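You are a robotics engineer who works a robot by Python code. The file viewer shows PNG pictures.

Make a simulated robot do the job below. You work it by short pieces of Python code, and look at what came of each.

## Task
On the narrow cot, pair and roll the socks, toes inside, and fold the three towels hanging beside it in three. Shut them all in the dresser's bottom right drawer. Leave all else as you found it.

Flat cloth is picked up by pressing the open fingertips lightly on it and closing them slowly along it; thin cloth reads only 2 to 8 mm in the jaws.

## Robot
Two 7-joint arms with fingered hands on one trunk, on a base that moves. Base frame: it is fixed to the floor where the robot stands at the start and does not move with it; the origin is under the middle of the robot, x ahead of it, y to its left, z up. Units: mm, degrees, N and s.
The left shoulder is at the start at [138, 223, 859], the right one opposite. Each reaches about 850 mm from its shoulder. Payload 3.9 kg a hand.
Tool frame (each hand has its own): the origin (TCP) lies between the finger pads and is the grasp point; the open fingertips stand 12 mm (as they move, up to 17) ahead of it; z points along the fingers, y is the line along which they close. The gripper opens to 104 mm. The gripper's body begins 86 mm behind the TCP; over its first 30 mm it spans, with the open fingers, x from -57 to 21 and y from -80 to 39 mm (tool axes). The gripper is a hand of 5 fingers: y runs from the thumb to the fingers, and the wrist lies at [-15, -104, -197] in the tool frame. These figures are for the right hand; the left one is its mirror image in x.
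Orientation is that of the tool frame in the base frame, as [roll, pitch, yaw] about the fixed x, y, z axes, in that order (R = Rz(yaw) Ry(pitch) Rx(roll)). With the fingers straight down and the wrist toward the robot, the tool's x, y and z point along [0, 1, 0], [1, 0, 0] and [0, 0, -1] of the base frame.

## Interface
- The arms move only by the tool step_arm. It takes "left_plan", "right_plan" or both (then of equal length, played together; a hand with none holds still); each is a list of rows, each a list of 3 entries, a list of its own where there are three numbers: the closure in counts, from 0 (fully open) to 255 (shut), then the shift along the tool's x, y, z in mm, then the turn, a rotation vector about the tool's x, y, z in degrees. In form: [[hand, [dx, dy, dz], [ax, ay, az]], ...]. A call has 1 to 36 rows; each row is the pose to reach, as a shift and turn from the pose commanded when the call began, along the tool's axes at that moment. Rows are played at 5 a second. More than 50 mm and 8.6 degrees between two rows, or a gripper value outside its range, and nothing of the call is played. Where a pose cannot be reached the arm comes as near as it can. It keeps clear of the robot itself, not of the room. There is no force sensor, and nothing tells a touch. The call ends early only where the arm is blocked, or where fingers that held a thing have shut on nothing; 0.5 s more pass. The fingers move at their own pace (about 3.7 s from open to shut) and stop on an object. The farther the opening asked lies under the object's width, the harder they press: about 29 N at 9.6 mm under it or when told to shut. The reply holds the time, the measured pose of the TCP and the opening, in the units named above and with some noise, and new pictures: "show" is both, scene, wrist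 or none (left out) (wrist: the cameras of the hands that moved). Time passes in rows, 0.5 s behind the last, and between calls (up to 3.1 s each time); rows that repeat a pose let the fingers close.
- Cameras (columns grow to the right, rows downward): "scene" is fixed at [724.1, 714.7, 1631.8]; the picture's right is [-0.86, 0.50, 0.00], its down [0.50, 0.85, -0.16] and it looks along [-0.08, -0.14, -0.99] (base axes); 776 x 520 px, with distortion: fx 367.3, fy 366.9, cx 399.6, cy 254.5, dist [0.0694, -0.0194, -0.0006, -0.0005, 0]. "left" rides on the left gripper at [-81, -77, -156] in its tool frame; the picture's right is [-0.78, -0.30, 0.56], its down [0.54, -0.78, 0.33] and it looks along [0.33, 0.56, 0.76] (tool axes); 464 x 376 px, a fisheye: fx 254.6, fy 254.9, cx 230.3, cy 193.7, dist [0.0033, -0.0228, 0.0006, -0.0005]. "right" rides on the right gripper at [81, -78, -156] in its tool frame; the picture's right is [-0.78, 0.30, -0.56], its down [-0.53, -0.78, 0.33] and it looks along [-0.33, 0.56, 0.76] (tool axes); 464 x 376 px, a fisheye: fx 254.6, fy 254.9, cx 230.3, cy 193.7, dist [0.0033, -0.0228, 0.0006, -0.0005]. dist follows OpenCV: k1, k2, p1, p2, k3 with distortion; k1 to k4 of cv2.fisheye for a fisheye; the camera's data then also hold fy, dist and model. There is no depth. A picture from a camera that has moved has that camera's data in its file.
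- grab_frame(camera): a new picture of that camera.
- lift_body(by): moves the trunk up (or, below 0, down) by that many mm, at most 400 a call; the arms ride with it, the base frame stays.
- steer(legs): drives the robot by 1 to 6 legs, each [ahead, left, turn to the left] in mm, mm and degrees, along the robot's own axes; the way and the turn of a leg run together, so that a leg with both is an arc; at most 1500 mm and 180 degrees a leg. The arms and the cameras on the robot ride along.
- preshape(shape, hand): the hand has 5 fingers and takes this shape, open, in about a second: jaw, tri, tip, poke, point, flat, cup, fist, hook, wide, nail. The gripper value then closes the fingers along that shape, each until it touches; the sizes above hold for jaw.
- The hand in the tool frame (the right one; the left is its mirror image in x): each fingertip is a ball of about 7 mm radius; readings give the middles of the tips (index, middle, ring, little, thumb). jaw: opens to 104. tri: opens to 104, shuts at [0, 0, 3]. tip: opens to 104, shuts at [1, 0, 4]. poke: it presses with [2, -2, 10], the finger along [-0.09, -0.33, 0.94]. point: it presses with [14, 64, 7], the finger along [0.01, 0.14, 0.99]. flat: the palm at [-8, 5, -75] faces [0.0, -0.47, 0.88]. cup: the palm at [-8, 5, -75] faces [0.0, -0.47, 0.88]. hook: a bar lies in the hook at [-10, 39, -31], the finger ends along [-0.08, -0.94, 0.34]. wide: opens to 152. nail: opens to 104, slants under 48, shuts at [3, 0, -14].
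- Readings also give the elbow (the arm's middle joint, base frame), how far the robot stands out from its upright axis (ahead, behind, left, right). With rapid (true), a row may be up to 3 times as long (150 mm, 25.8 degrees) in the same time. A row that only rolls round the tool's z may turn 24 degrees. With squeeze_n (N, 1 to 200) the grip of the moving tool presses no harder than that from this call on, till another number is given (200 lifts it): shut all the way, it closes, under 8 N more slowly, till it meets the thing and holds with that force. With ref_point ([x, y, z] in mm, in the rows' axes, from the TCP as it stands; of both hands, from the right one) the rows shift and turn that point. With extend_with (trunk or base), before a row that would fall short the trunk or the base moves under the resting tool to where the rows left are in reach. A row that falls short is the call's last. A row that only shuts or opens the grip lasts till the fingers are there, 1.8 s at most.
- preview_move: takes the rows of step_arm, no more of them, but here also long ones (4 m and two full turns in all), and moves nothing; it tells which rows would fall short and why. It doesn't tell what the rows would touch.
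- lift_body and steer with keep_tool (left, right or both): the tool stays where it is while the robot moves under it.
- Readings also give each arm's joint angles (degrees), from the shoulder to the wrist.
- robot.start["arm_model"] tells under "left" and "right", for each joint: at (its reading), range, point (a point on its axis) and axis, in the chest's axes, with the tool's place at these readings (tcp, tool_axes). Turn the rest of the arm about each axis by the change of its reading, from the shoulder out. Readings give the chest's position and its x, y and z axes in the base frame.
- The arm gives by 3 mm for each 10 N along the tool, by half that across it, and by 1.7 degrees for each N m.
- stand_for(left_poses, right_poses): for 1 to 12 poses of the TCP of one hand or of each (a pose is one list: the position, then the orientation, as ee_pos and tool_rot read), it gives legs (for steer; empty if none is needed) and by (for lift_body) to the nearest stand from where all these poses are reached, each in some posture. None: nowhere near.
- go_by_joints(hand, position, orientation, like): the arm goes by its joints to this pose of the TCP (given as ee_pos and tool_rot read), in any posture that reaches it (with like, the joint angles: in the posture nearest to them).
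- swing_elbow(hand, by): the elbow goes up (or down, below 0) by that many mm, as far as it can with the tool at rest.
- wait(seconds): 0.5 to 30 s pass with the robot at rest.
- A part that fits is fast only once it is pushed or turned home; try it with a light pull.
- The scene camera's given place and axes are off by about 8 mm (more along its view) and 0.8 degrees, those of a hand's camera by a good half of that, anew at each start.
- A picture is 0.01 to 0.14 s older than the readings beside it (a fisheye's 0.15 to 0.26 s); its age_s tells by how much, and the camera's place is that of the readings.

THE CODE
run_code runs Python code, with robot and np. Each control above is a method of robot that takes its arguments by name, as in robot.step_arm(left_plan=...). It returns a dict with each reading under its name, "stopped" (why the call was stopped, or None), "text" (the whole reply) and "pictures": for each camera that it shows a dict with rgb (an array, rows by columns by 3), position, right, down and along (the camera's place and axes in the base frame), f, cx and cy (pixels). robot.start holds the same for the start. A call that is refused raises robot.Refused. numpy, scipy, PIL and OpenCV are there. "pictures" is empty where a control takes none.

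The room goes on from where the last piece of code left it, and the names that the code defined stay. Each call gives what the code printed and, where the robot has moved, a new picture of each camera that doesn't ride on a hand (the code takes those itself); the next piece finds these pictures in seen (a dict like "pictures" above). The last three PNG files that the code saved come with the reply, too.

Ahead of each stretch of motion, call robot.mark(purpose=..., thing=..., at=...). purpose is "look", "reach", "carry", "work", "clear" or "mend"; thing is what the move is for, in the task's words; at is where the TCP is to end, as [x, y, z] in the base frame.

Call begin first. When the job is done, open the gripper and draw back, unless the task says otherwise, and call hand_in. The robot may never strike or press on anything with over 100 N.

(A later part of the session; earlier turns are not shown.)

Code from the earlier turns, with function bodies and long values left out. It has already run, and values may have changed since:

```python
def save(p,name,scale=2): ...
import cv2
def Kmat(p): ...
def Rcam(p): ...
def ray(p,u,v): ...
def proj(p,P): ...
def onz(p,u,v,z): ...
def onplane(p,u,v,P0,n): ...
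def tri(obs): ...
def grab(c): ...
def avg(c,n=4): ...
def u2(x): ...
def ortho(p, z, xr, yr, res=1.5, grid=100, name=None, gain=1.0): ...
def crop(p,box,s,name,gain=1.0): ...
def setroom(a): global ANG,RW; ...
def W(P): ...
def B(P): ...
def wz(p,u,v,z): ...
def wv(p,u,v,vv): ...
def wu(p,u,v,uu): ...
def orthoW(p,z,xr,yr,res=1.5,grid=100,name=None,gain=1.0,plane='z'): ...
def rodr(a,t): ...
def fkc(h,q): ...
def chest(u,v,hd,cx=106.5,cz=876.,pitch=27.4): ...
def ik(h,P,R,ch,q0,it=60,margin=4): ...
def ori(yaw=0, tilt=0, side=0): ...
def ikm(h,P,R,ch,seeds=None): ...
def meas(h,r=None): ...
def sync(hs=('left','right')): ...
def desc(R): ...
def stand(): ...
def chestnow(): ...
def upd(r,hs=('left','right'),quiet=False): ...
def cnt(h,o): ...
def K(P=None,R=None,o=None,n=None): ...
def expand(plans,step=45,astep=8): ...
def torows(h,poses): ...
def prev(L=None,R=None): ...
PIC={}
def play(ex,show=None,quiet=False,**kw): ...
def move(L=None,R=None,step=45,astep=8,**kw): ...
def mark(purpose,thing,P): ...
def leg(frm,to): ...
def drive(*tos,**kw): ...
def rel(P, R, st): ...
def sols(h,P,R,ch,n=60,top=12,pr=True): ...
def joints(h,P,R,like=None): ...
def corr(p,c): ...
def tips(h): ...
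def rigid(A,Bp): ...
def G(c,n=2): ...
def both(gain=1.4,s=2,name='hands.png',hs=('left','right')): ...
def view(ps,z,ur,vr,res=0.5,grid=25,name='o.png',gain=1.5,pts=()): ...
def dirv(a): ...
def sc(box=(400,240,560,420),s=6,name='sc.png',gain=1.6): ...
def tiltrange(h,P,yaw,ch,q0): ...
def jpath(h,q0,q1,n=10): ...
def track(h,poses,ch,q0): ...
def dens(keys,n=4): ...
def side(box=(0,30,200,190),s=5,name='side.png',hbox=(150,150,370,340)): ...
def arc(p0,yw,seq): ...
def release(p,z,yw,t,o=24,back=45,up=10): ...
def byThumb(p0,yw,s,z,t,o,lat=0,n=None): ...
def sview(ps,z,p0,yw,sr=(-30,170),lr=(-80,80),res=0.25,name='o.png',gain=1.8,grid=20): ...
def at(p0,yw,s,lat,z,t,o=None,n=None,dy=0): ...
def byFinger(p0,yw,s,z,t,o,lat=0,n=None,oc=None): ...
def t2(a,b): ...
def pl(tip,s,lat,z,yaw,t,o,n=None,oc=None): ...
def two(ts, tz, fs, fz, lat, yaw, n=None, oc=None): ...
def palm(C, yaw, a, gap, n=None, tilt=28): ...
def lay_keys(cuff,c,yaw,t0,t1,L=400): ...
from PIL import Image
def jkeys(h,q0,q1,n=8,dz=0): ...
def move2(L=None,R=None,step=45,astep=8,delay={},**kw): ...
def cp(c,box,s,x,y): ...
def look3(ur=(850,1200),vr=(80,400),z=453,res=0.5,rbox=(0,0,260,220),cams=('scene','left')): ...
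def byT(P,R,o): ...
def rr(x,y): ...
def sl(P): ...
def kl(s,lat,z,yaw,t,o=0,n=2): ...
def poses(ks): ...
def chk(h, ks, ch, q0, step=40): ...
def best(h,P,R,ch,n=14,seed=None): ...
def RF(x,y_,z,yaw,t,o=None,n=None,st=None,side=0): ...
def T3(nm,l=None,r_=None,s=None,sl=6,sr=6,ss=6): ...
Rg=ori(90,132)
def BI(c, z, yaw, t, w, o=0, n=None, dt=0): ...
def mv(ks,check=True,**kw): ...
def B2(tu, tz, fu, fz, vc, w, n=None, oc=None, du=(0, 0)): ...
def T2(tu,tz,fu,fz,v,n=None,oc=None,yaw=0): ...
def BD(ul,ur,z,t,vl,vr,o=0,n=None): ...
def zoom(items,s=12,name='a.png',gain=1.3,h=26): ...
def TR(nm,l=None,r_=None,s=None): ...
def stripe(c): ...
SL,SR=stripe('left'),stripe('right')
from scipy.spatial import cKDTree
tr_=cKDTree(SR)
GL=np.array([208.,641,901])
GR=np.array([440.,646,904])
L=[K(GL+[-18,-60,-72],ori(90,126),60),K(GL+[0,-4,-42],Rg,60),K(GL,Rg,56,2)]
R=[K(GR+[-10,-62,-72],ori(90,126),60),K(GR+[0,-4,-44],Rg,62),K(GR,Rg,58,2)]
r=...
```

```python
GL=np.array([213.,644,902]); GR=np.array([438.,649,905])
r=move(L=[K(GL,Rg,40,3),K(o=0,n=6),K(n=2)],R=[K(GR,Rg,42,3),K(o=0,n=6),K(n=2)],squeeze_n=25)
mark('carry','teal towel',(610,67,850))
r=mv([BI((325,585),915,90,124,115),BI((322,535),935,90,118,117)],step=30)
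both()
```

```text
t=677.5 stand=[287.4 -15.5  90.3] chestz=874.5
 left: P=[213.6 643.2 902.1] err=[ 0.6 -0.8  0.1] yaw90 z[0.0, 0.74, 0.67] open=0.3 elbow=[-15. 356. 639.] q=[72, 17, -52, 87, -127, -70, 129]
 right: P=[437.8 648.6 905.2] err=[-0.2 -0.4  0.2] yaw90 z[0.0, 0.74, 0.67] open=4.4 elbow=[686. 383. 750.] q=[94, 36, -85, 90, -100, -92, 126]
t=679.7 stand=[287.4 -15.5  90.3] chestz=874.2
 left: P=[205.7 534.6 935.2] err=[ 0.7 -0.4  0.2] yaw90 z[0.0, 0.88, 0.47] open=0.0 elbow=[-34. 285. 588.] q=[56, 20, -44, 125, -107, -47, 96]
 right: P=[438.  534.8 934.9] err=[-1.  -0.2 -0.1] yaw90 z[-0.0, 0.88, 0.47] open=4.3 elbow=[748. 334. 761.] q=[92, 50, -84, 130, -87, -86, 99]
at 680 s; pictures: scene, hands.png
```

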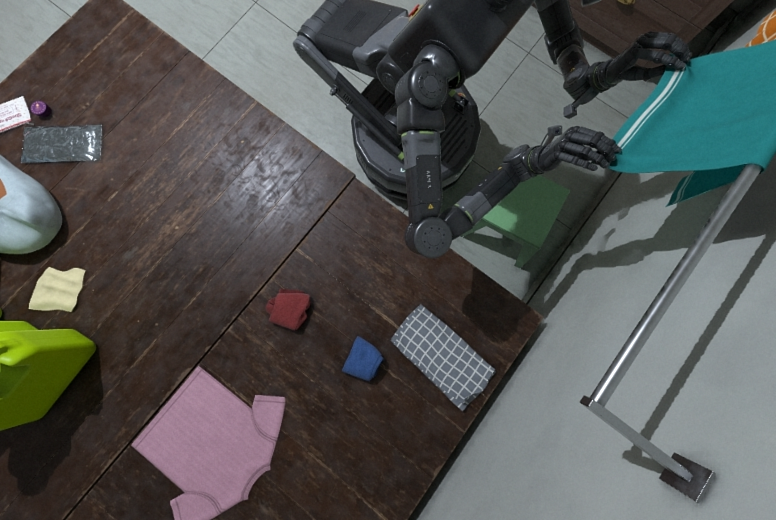

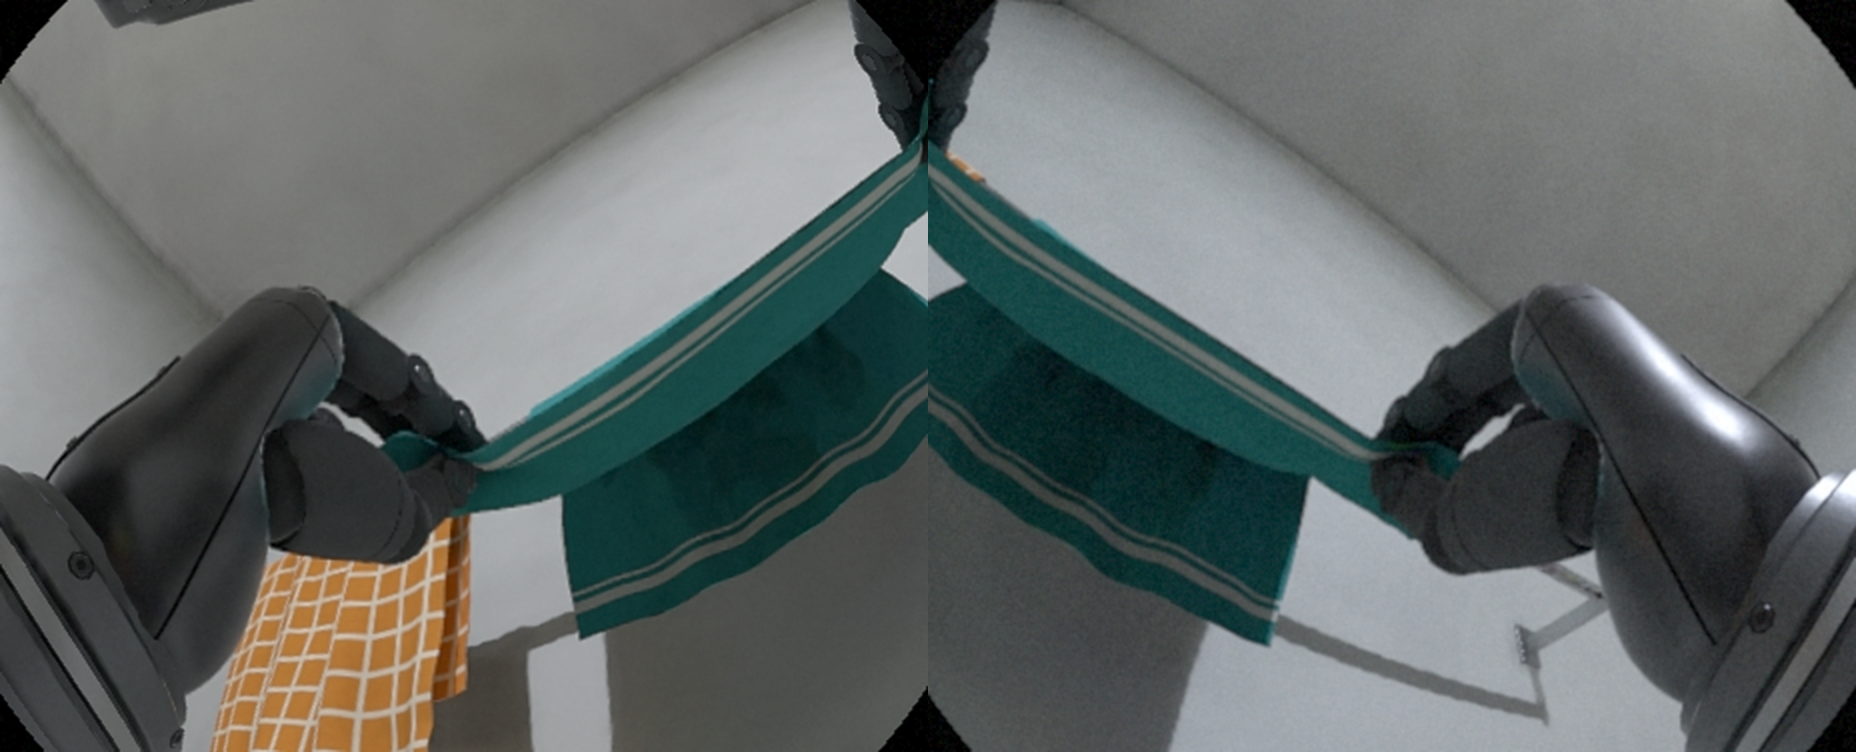

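```python
r=drive((280,-300,90),(172,48,8))
r=mv([BI((615,160),925,2,124,116),BI((605,190),840,0,122,116)],step=30)
sc((330,120,540,330),4); both()
```

```text
t=685.6 stand=[168.2  59.    8.7] chestz=874.3
 left: P=[696.1 218.5 935.9] err=[0. 0. 0.] yaw8 z[0.87, 0.12, 0.47] open=0.0 elbow=[415. 419. 588.] q=[56, 20, -44, 125, -107, -47, 96]
 right: P=[729.8 -12.  935.6] err=[0. 0. 0.] yaw8 z[0.87, 0.13, 0.47] open=4.3 elbow=[ 576. -346.  762.] q=[92, 50, -84, 130, -87, -86, 99]
t=689.4 stand=[168.2  59.    8.7] chestz=874.3
 left: P=[605.6 305.9 839.9] err=[ 0.6 -0.1 -0.1] yaw0 z[0.85, 0.0, 0.53] open=0.0 elbow=[283. 538. 633.] q=[36, 48, -44, 130, -124, -71, 128]
 right: P=[606.1  74.  840.1] err=[1.1 0.  0.1] yaw0 z[0.85, 0.0, 0.53] open=1.6 elbow=[ 582. -232.  657.] q=[77, 26, -98, 125, -115, -96, 71]
at 691 s; pictures: scene, sc.png, hands.png
```

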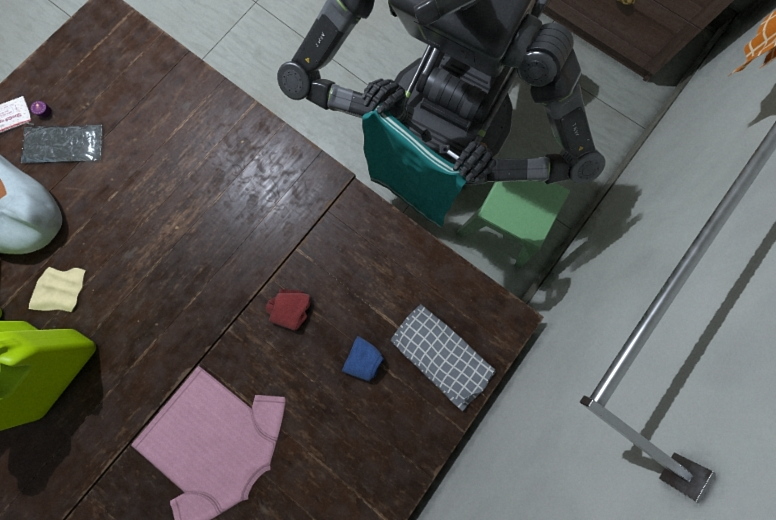

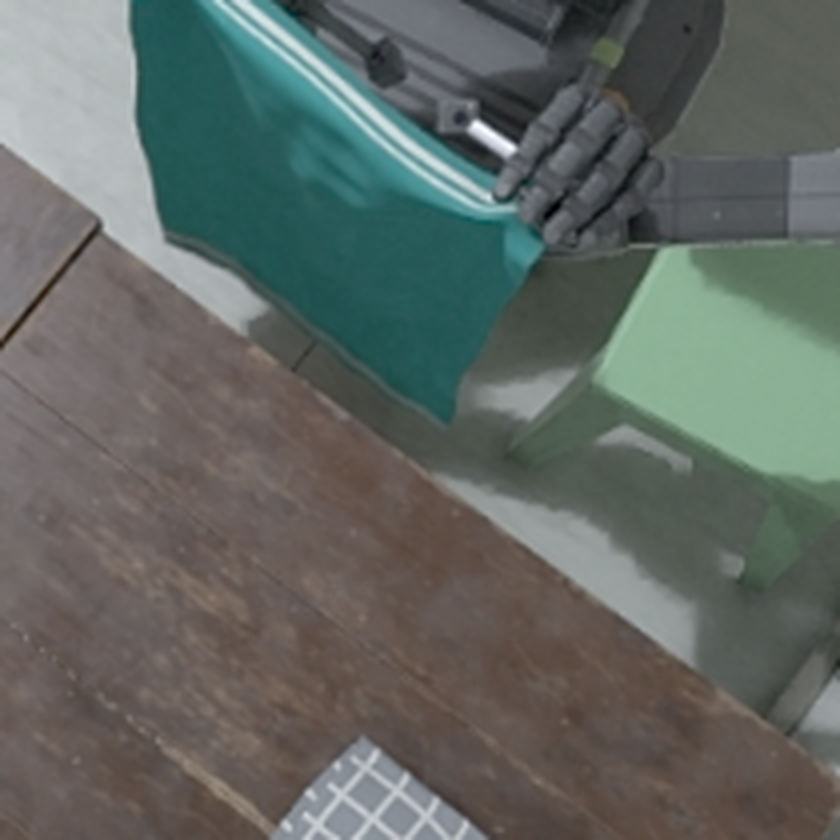

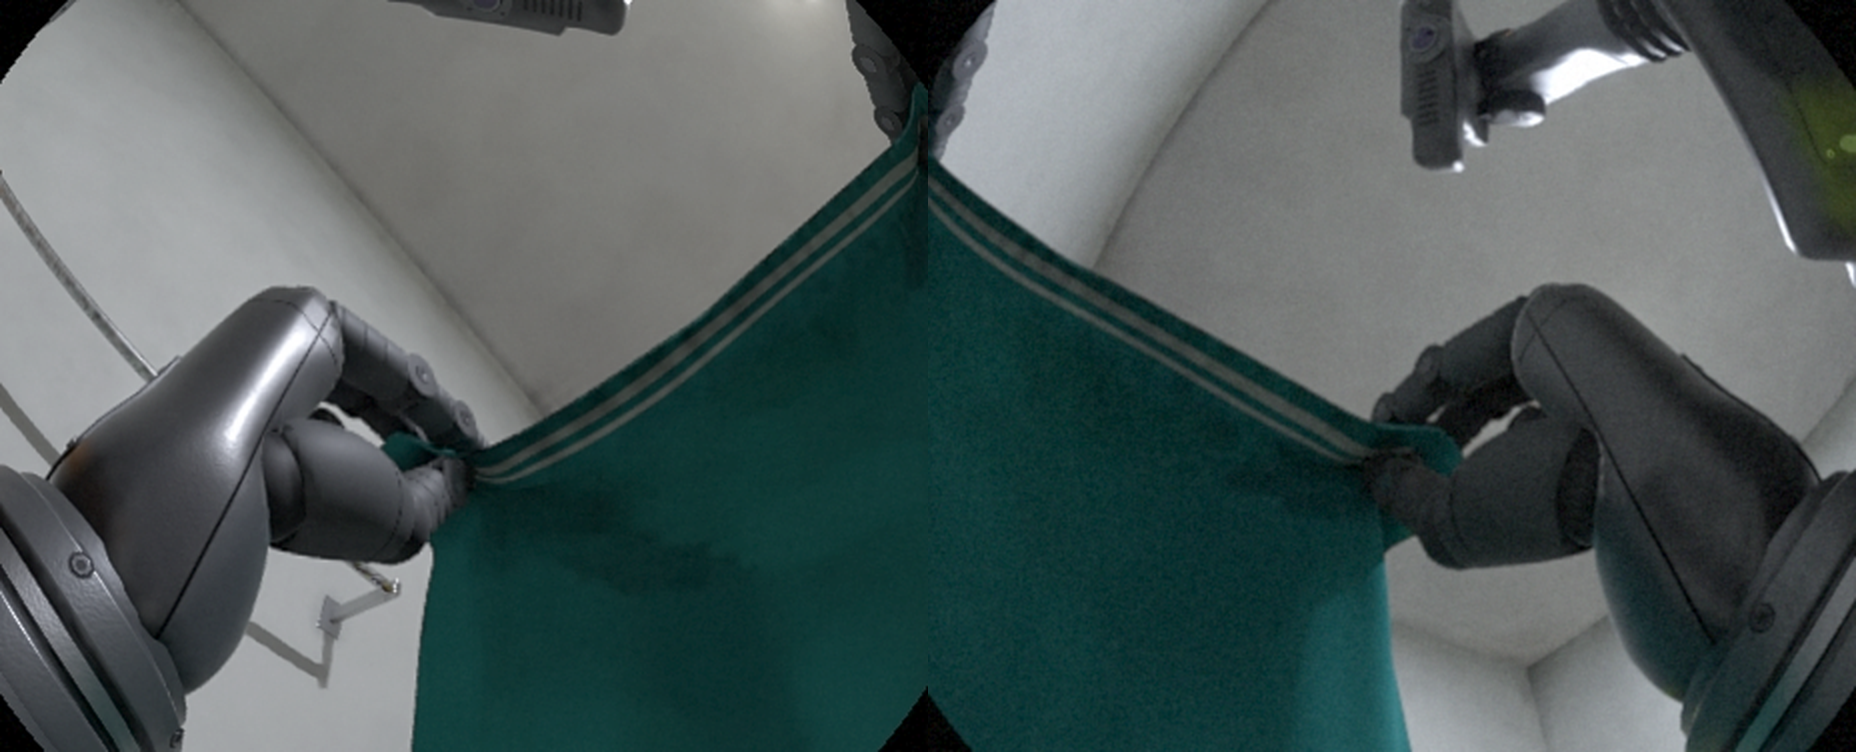

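```python
mark('work','teal towel',(1030,72,548))
r=mv([BI((660,190),770,0,112,117),BI((735,190),720,0,95,118)],step=35)
r=drive((303,52,8.5))
r=mv([BI((930,190),640,0,72,118),BI((1000,190),555,0,55,118),BI((1028,190),548,0,53,118)],step=28)
PIC['scene']=G('scene',6)
view([PIC['scene']],453,(600,1100),(-20,420),res=0.5,grid=50,gain=2); crop(PIC['scene'],(340,165,450,260),9,'a.png',1.6); both()
```

```text
t=692.9 stand=[168.2  59.    8.7] chestz=874.5
 left: P=[736.2 306.5 719.8] err=[ 1.2 -1.5 -0.2] yaw-0 z[1.0, -0.0, 0.09] open=0.0 elbow=[311. 511. 610.] q=[40, 41, -46, 114, -107, -55, 127]
 right: P=[736.   71.4 719.8] err=[ 1.  -0.6 -0.2] yaw0 z[1.0, 0.01, 0.09] open=0.9 elbow=[ 555. -247.  635.] q=[69, 28, -89, 112, -90, -95, 90]
t=695.1 stand=[299.3  49.8   8.1] chestz=874.5
 left: P=[871.8 297.9 720.1] err=[0. 0. 0.] yaw-0 z[1.0, -0.01, 0.09] open=0.0 elbow=[447. 503. 610.] q=[40, 41, -46, 114, -106, -55, 127]
 right: P=[871.3  62.8 719.7] err=[0. 0. 0.] yaw0 z[1.0, 0.0, 0.09] open=0.9 elbow=[ 690. -255.  635.] q=[69, 28, -89, 112, -90, -95, 90]
t=698.1 stand=[299.3  49.8   8.1] chestz=874.4
 left: P=[1027.9  307.   548.1] err=[-0.1 -1.   0.1] yaw-0 z[0.8, -0.0, -0.6] open=0.0 elbow=[538. 463. 610.] q=[57, 30, -48, 88, -52, -30, 93]
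 right: P=[1027.6   72.   548.1] err=[-0.4  0.   0.1] yaw0 z[0.8, 0.0, -0.6] open=0.9 elbow=[ 702. -224.  634.] q=[71, 22, -76, 90, -45, -73, 97]
at 699 s; pictures: scene, o.png, a.png, hands.png
```

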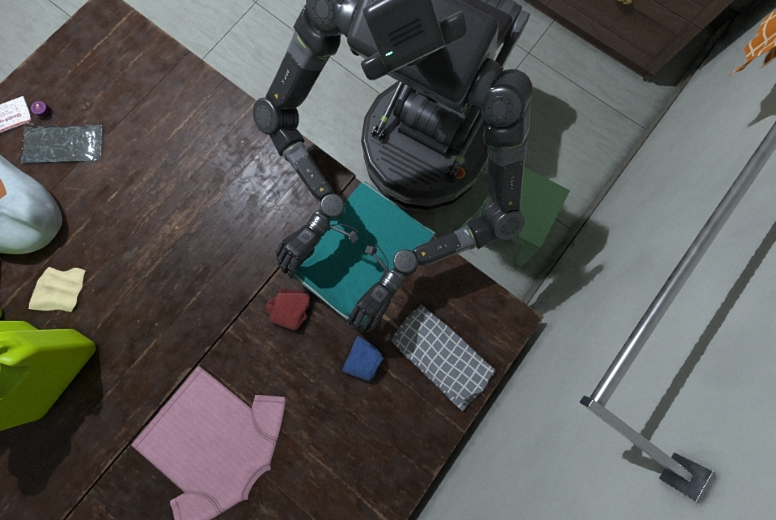

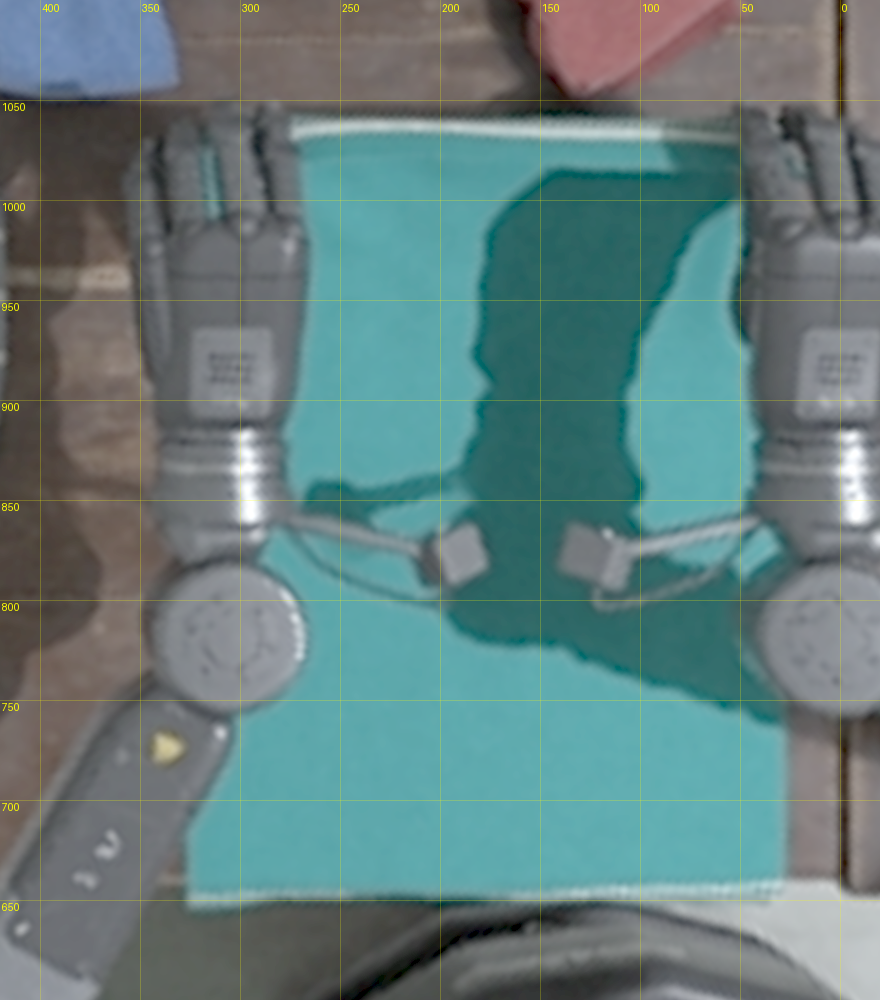

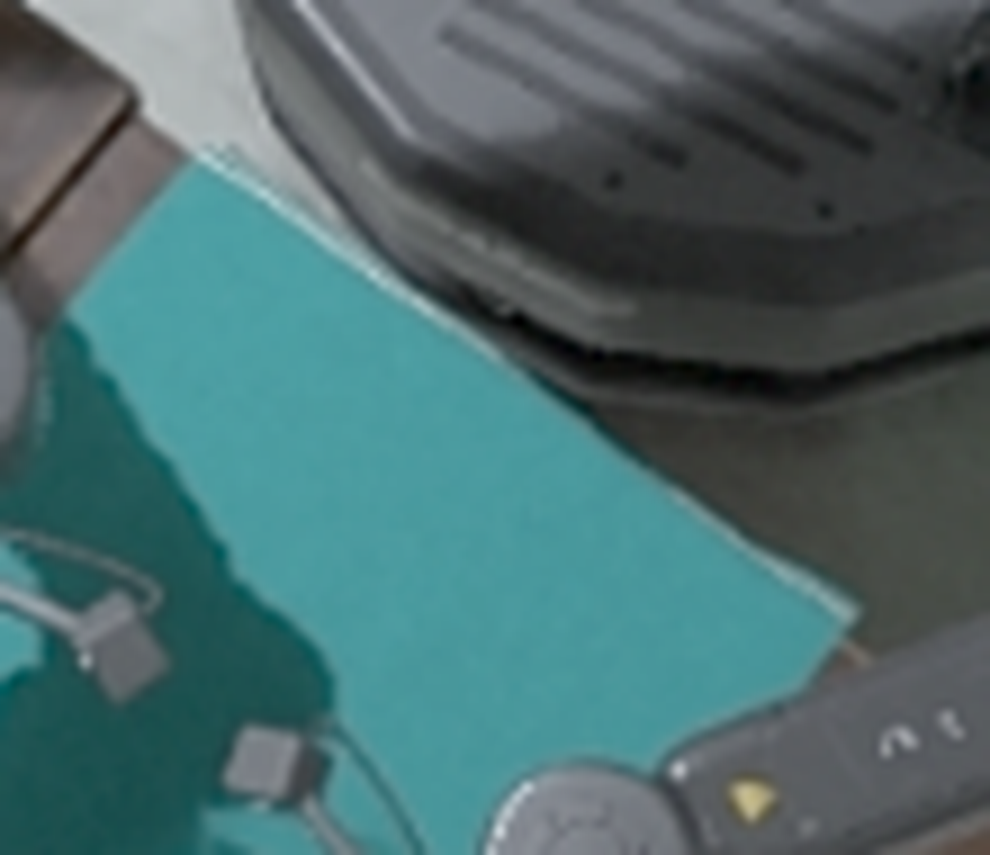

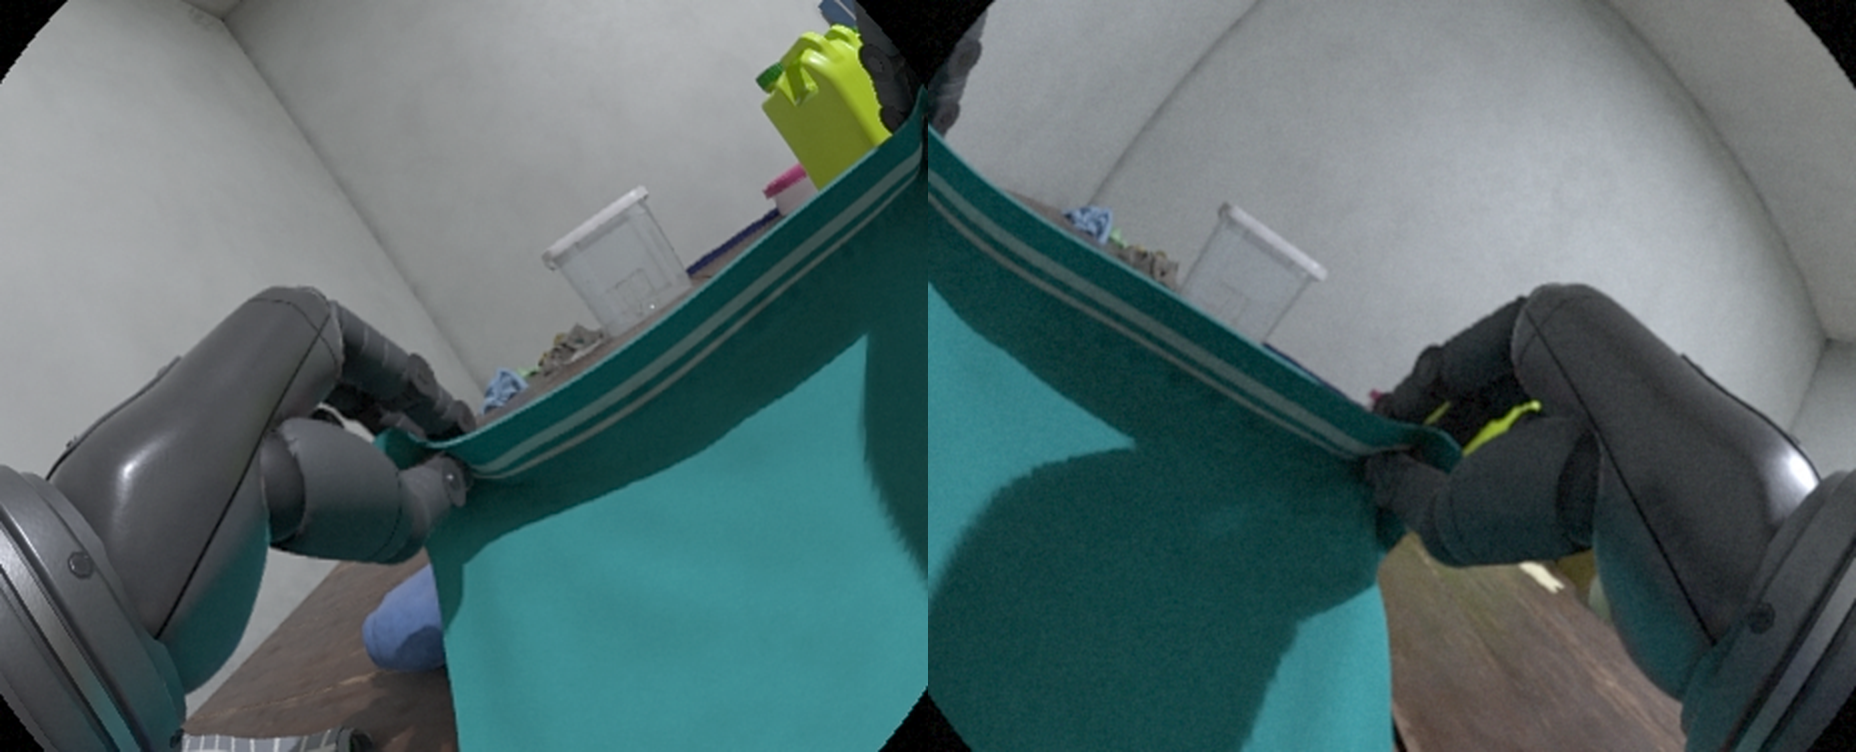

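```python
ks=[BI((1037,190),547,0,53,118,n=2),BI((1008,189),558,0,54,118),BI((963,187),560,0,54,118),BI((915,185),545,0,55,118),BI((871,184),510,0,55,118),BI((846,183),483,0,55,118),BI((840,183),474,0,55,118,n=1)]
r=mv(ks,step=25)
PIC['scene']=G('scene',4)
view([PIC['scene']],458,(600,1050),(-20,420),res=0.5,grid=50,gain=2)
```

```text
t=702.2 stand=[299.3  49.8   8.1] chestz=874.4
 left: P=[839.6 300.3 474.4] err=[-0.4 -0.7  0.4] yaw-0 z[0.82, -0.0, -0.58] open=0.0 elbow=[393. 495. 600.] q=[28, 41, -49, 106, -83, -44, 115]
 right: P=[839.6  65.5 473.7] err=[-0.4  0.5 -0.3] yaw-0 z[0.82, 0.0, -0.57] open=0.9 elbow=[ 621. -243.  580.] q=[53, 24, -90, 101, -65, -93, 102]
at 703 s; pictures: scene, o.png
```

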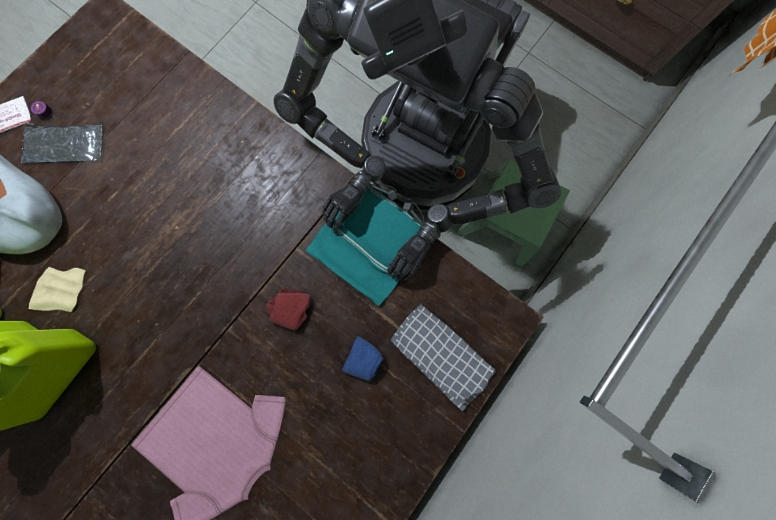

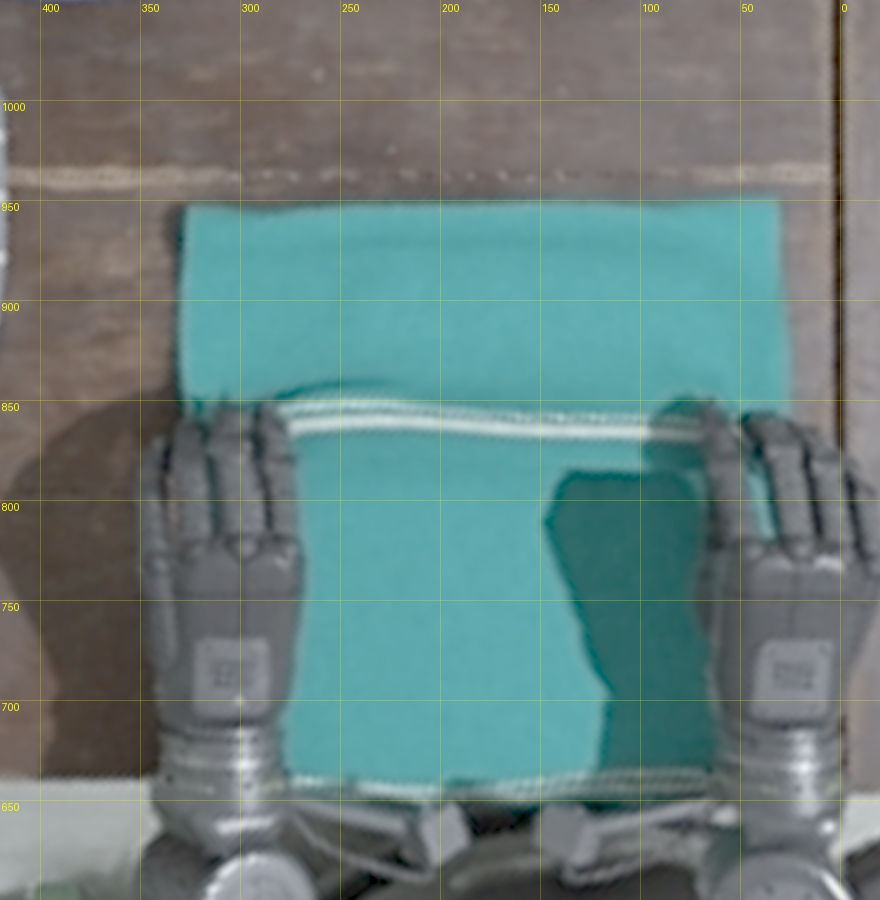

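```python
vc=183
ks=[B2(824,466,849,478,vc,118,n=2),B2(803,467,852,472,vc,118,n=3),B2(784,469,852,466,vc,118,n=3)]
ks2=[B2(767,482,830,498,vc-1,120,n=2),B2(670,485,722,520,vc-4,122),B2(622,436,664,486,177,123)]
r=mv(ks)
mark('reach','teal towel free hem',(655,54,452))
r=mv(ks2,step=35)
for c in ('left','right','scene'): PIC[c]=G(c,5)
view([PIC['scene']],456,(600,1000),(-20,420),res=0.5,grid=50,gain=2); both()
```

```text
t=705.0 stand=[299.3  49.8   8.1] chestz=875.1
 left: P=[818.3 301.1 471.5] err=[0.2 0.1 0.5] yaw0 z[-0.03, 0.0, -1.0] open=52.8 elbow=[510. 536. 664.] q=[60, 47, -57, 118, 24, -72, 53]
 right: P=[818.5  65.3 471.9] err=[0.4 0.3 0.9] yaw-0 z[-0.03, 0.0, -1.0] open=51.5 elbow=[ 658. -239.  601.] q=[59, 24, -63, 116, 5, -98, 73]
t=707.1 stand=[299.3  49.8   8.1] chestz=875.1
 left: P=[640.1 300.1 463.7] err=[-0.2  0.1  0.5] yaw-0 z[0.78, 0.0, -0.63] open=50.4 elbow=[312. 546. 673.] q=[8, 57, -63, 120, -97, -67, 121]
 right: P=[640.2  54.6 463.2] err=[-0.1  0.6 -0. ] yaw0 z[0.78, 0.0, -0.63] open=50.6 elbow=[ 465. -259.  548.] q=[23, 22, -89, 108, -92, -98, 95]
at 707 s; pictures: scene, o.png, hands.png
```

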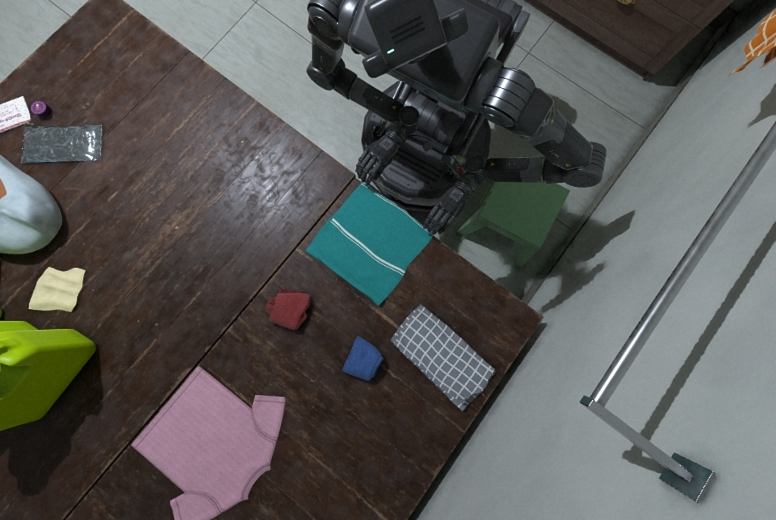

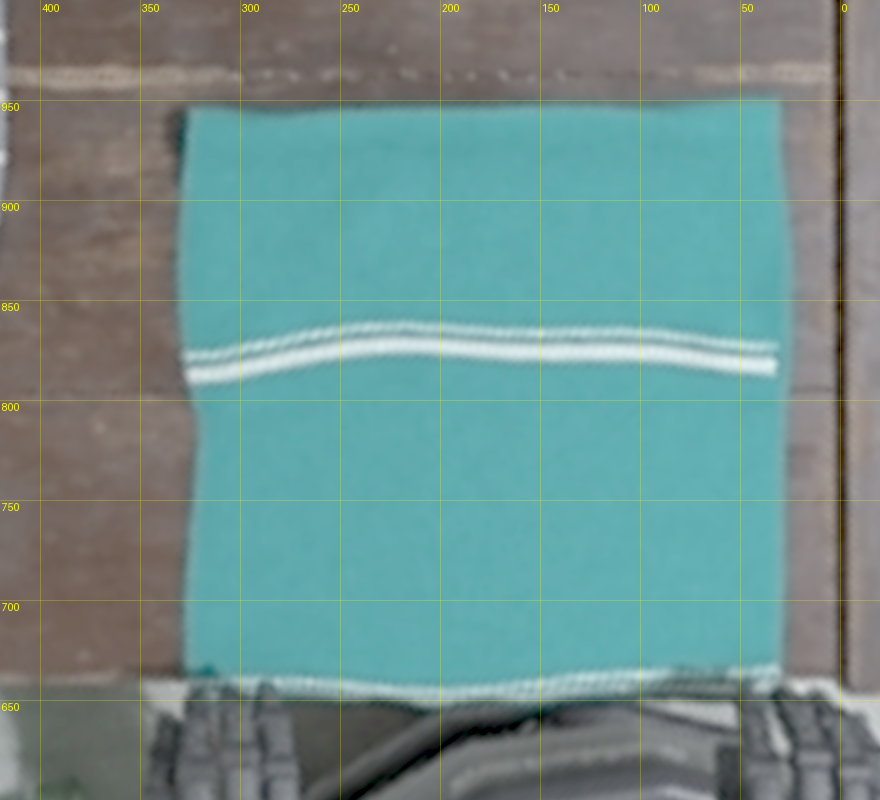

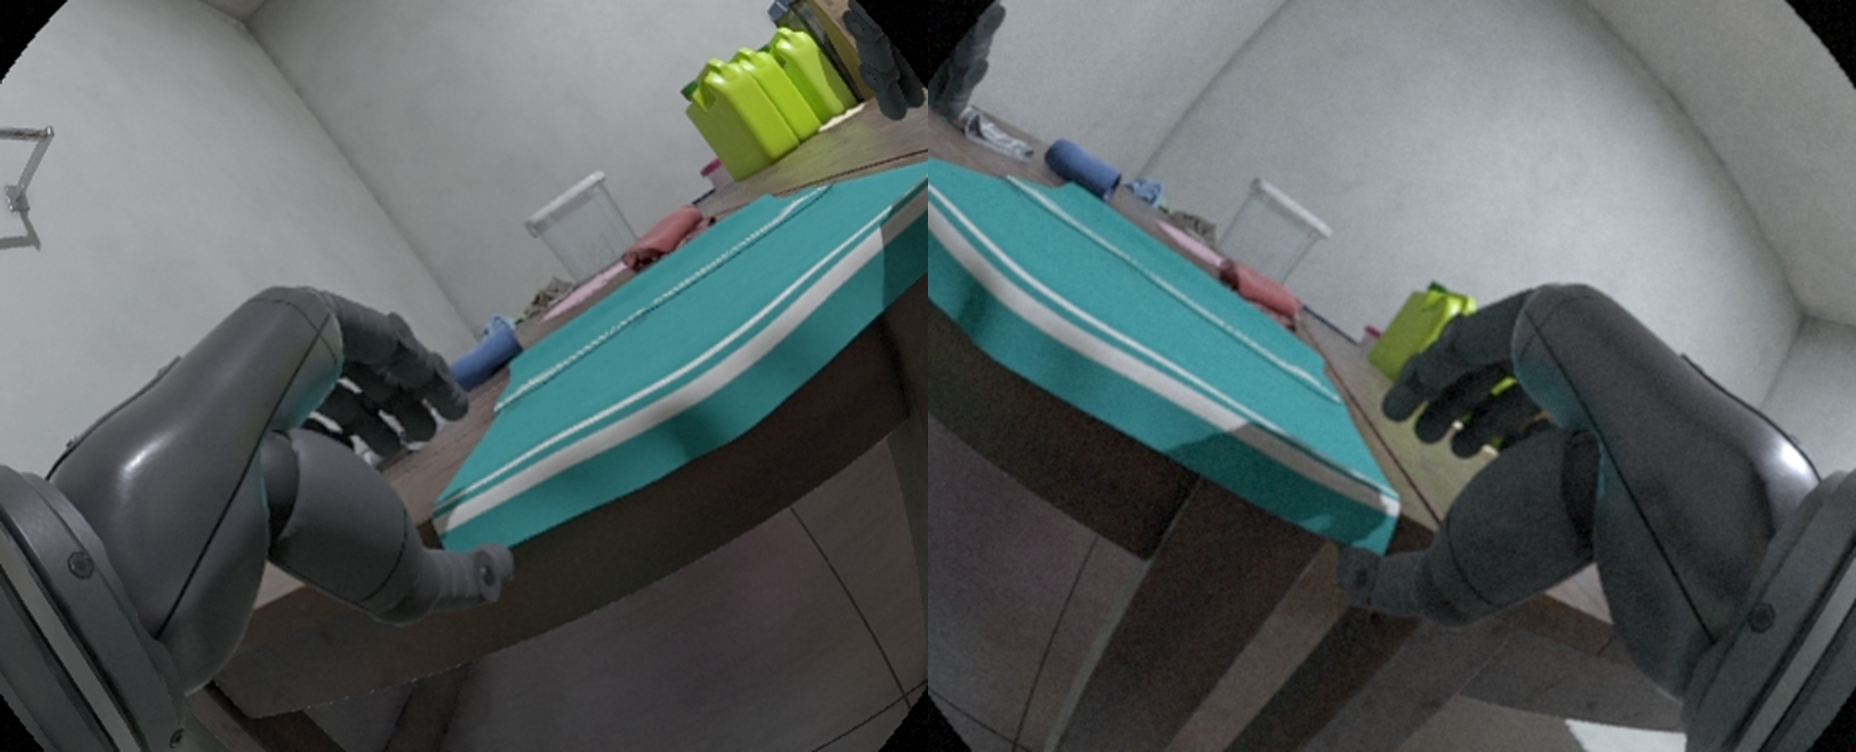

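```python
both()
PIC['scene']=G('scene',4); Image.fromarray(PIC['scene']['rgb']).resize((1552,1040),Image.LANCZOS).save('s.png')
view([PIC['scene']],455,(600,1250),(-20,780),res=0.8,grid=50)
```

```text
at 707 s; pictures: hands.png, s.png, o.png
```

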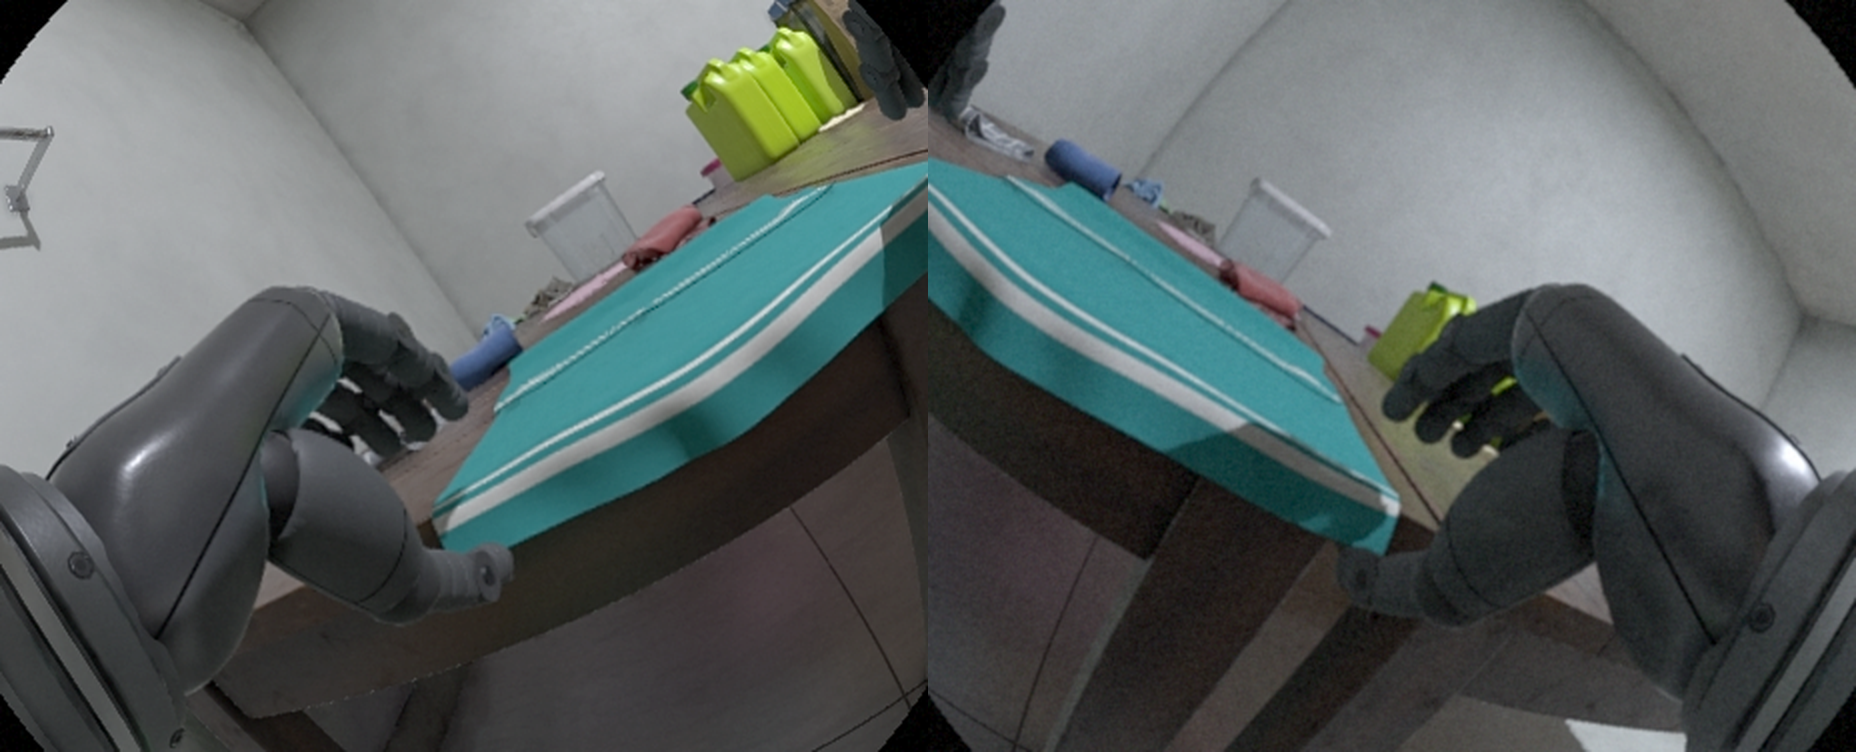

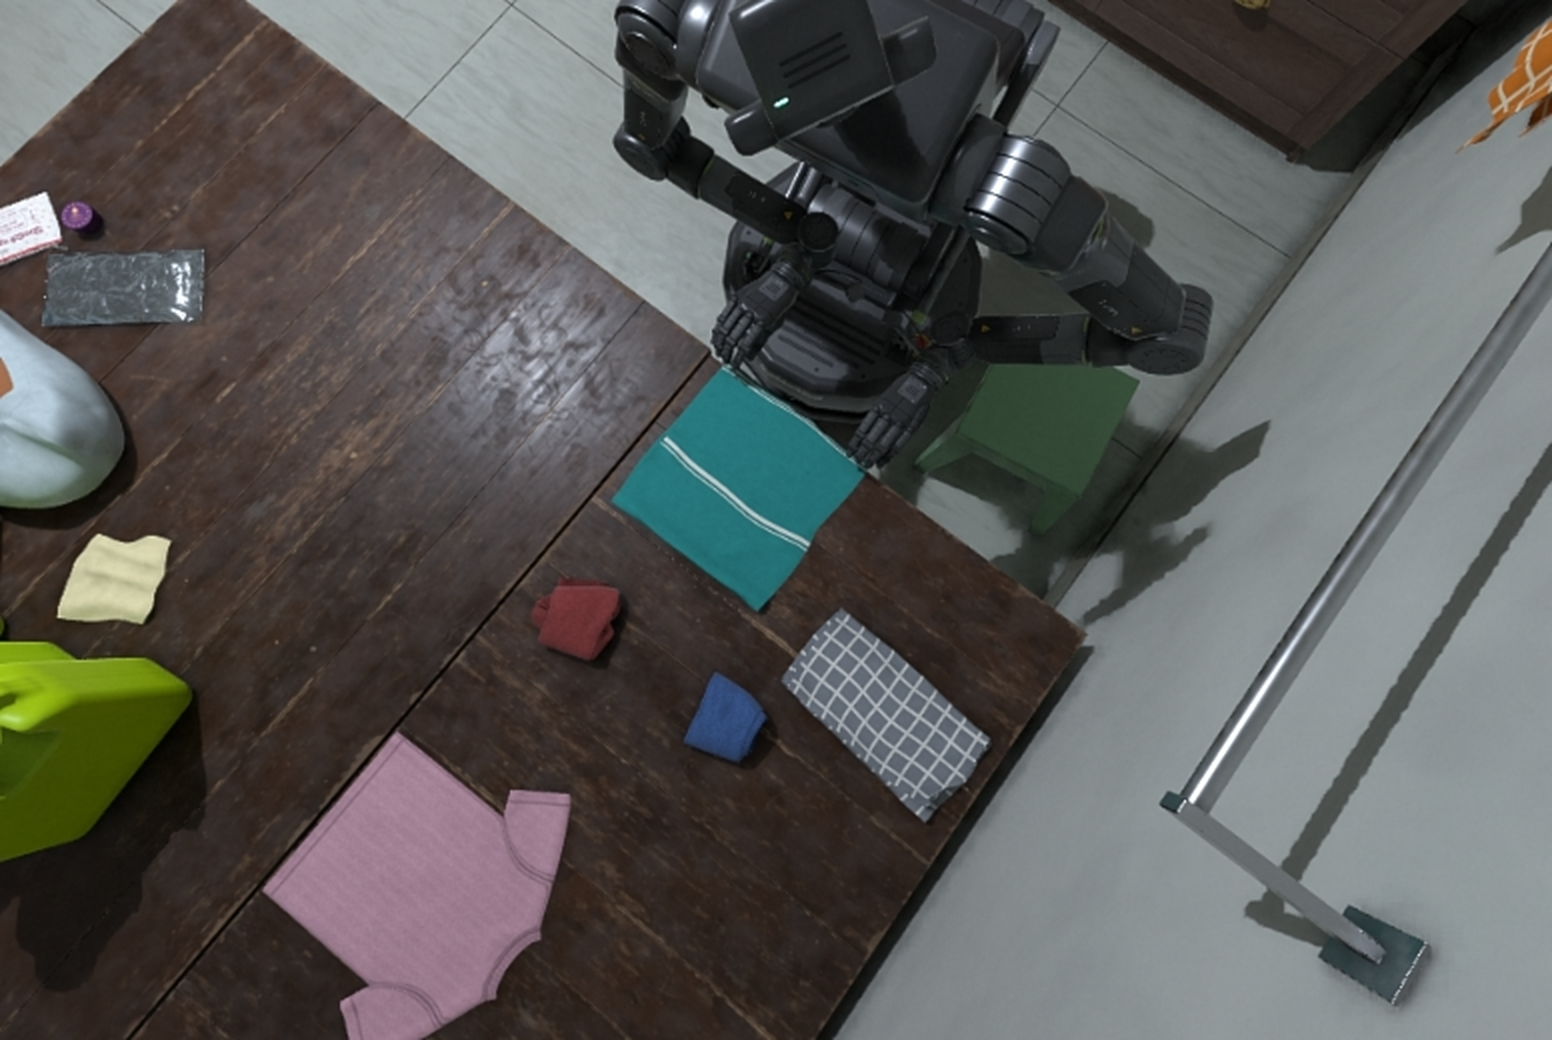

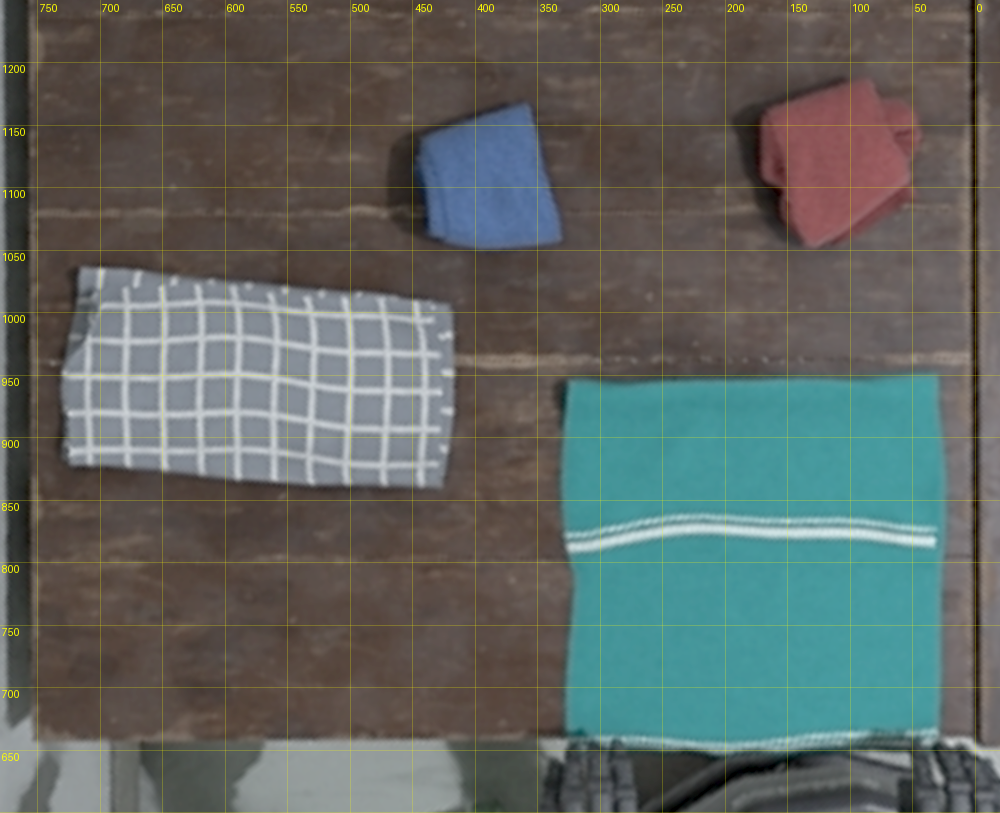

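```python
vl,vr=303,54
def TT(*a,n=2,oc=None): return T2(*a,vl,n,oc),T2(*a,vr,n,oc)
mark('reach','teal towel',(655,178,455))
r=mv([TT(628,417,670,478),TT(648,414,686,470),TT(648,421,680,468),TT(642,431,668,468),TT(638,441,660,468)])
both()
```

```text
t=709.6 stand=[299.3  49.8   8.1] chestz=875.0
 left: P=[646.2 303.3 456.6] err=[-0.   0.3 -0. ] yaw-0 z[0.79, -0.0, -0.61] open=22.2 elbow=[314. 542. 667.] q=[8, 56, -62, 117, -99, -67, 123]
 right: P=[646.5  54.7 456.9] err=[0.2 0.7 0.3] yaw0 z[0.79, 0.0, -0.61] open=24.2 elbow=[ 465. -256.  547.] q=[23, 22, -88, 106, -92, -97, 96]
at 710 s; pictures: scene, hands.png
```

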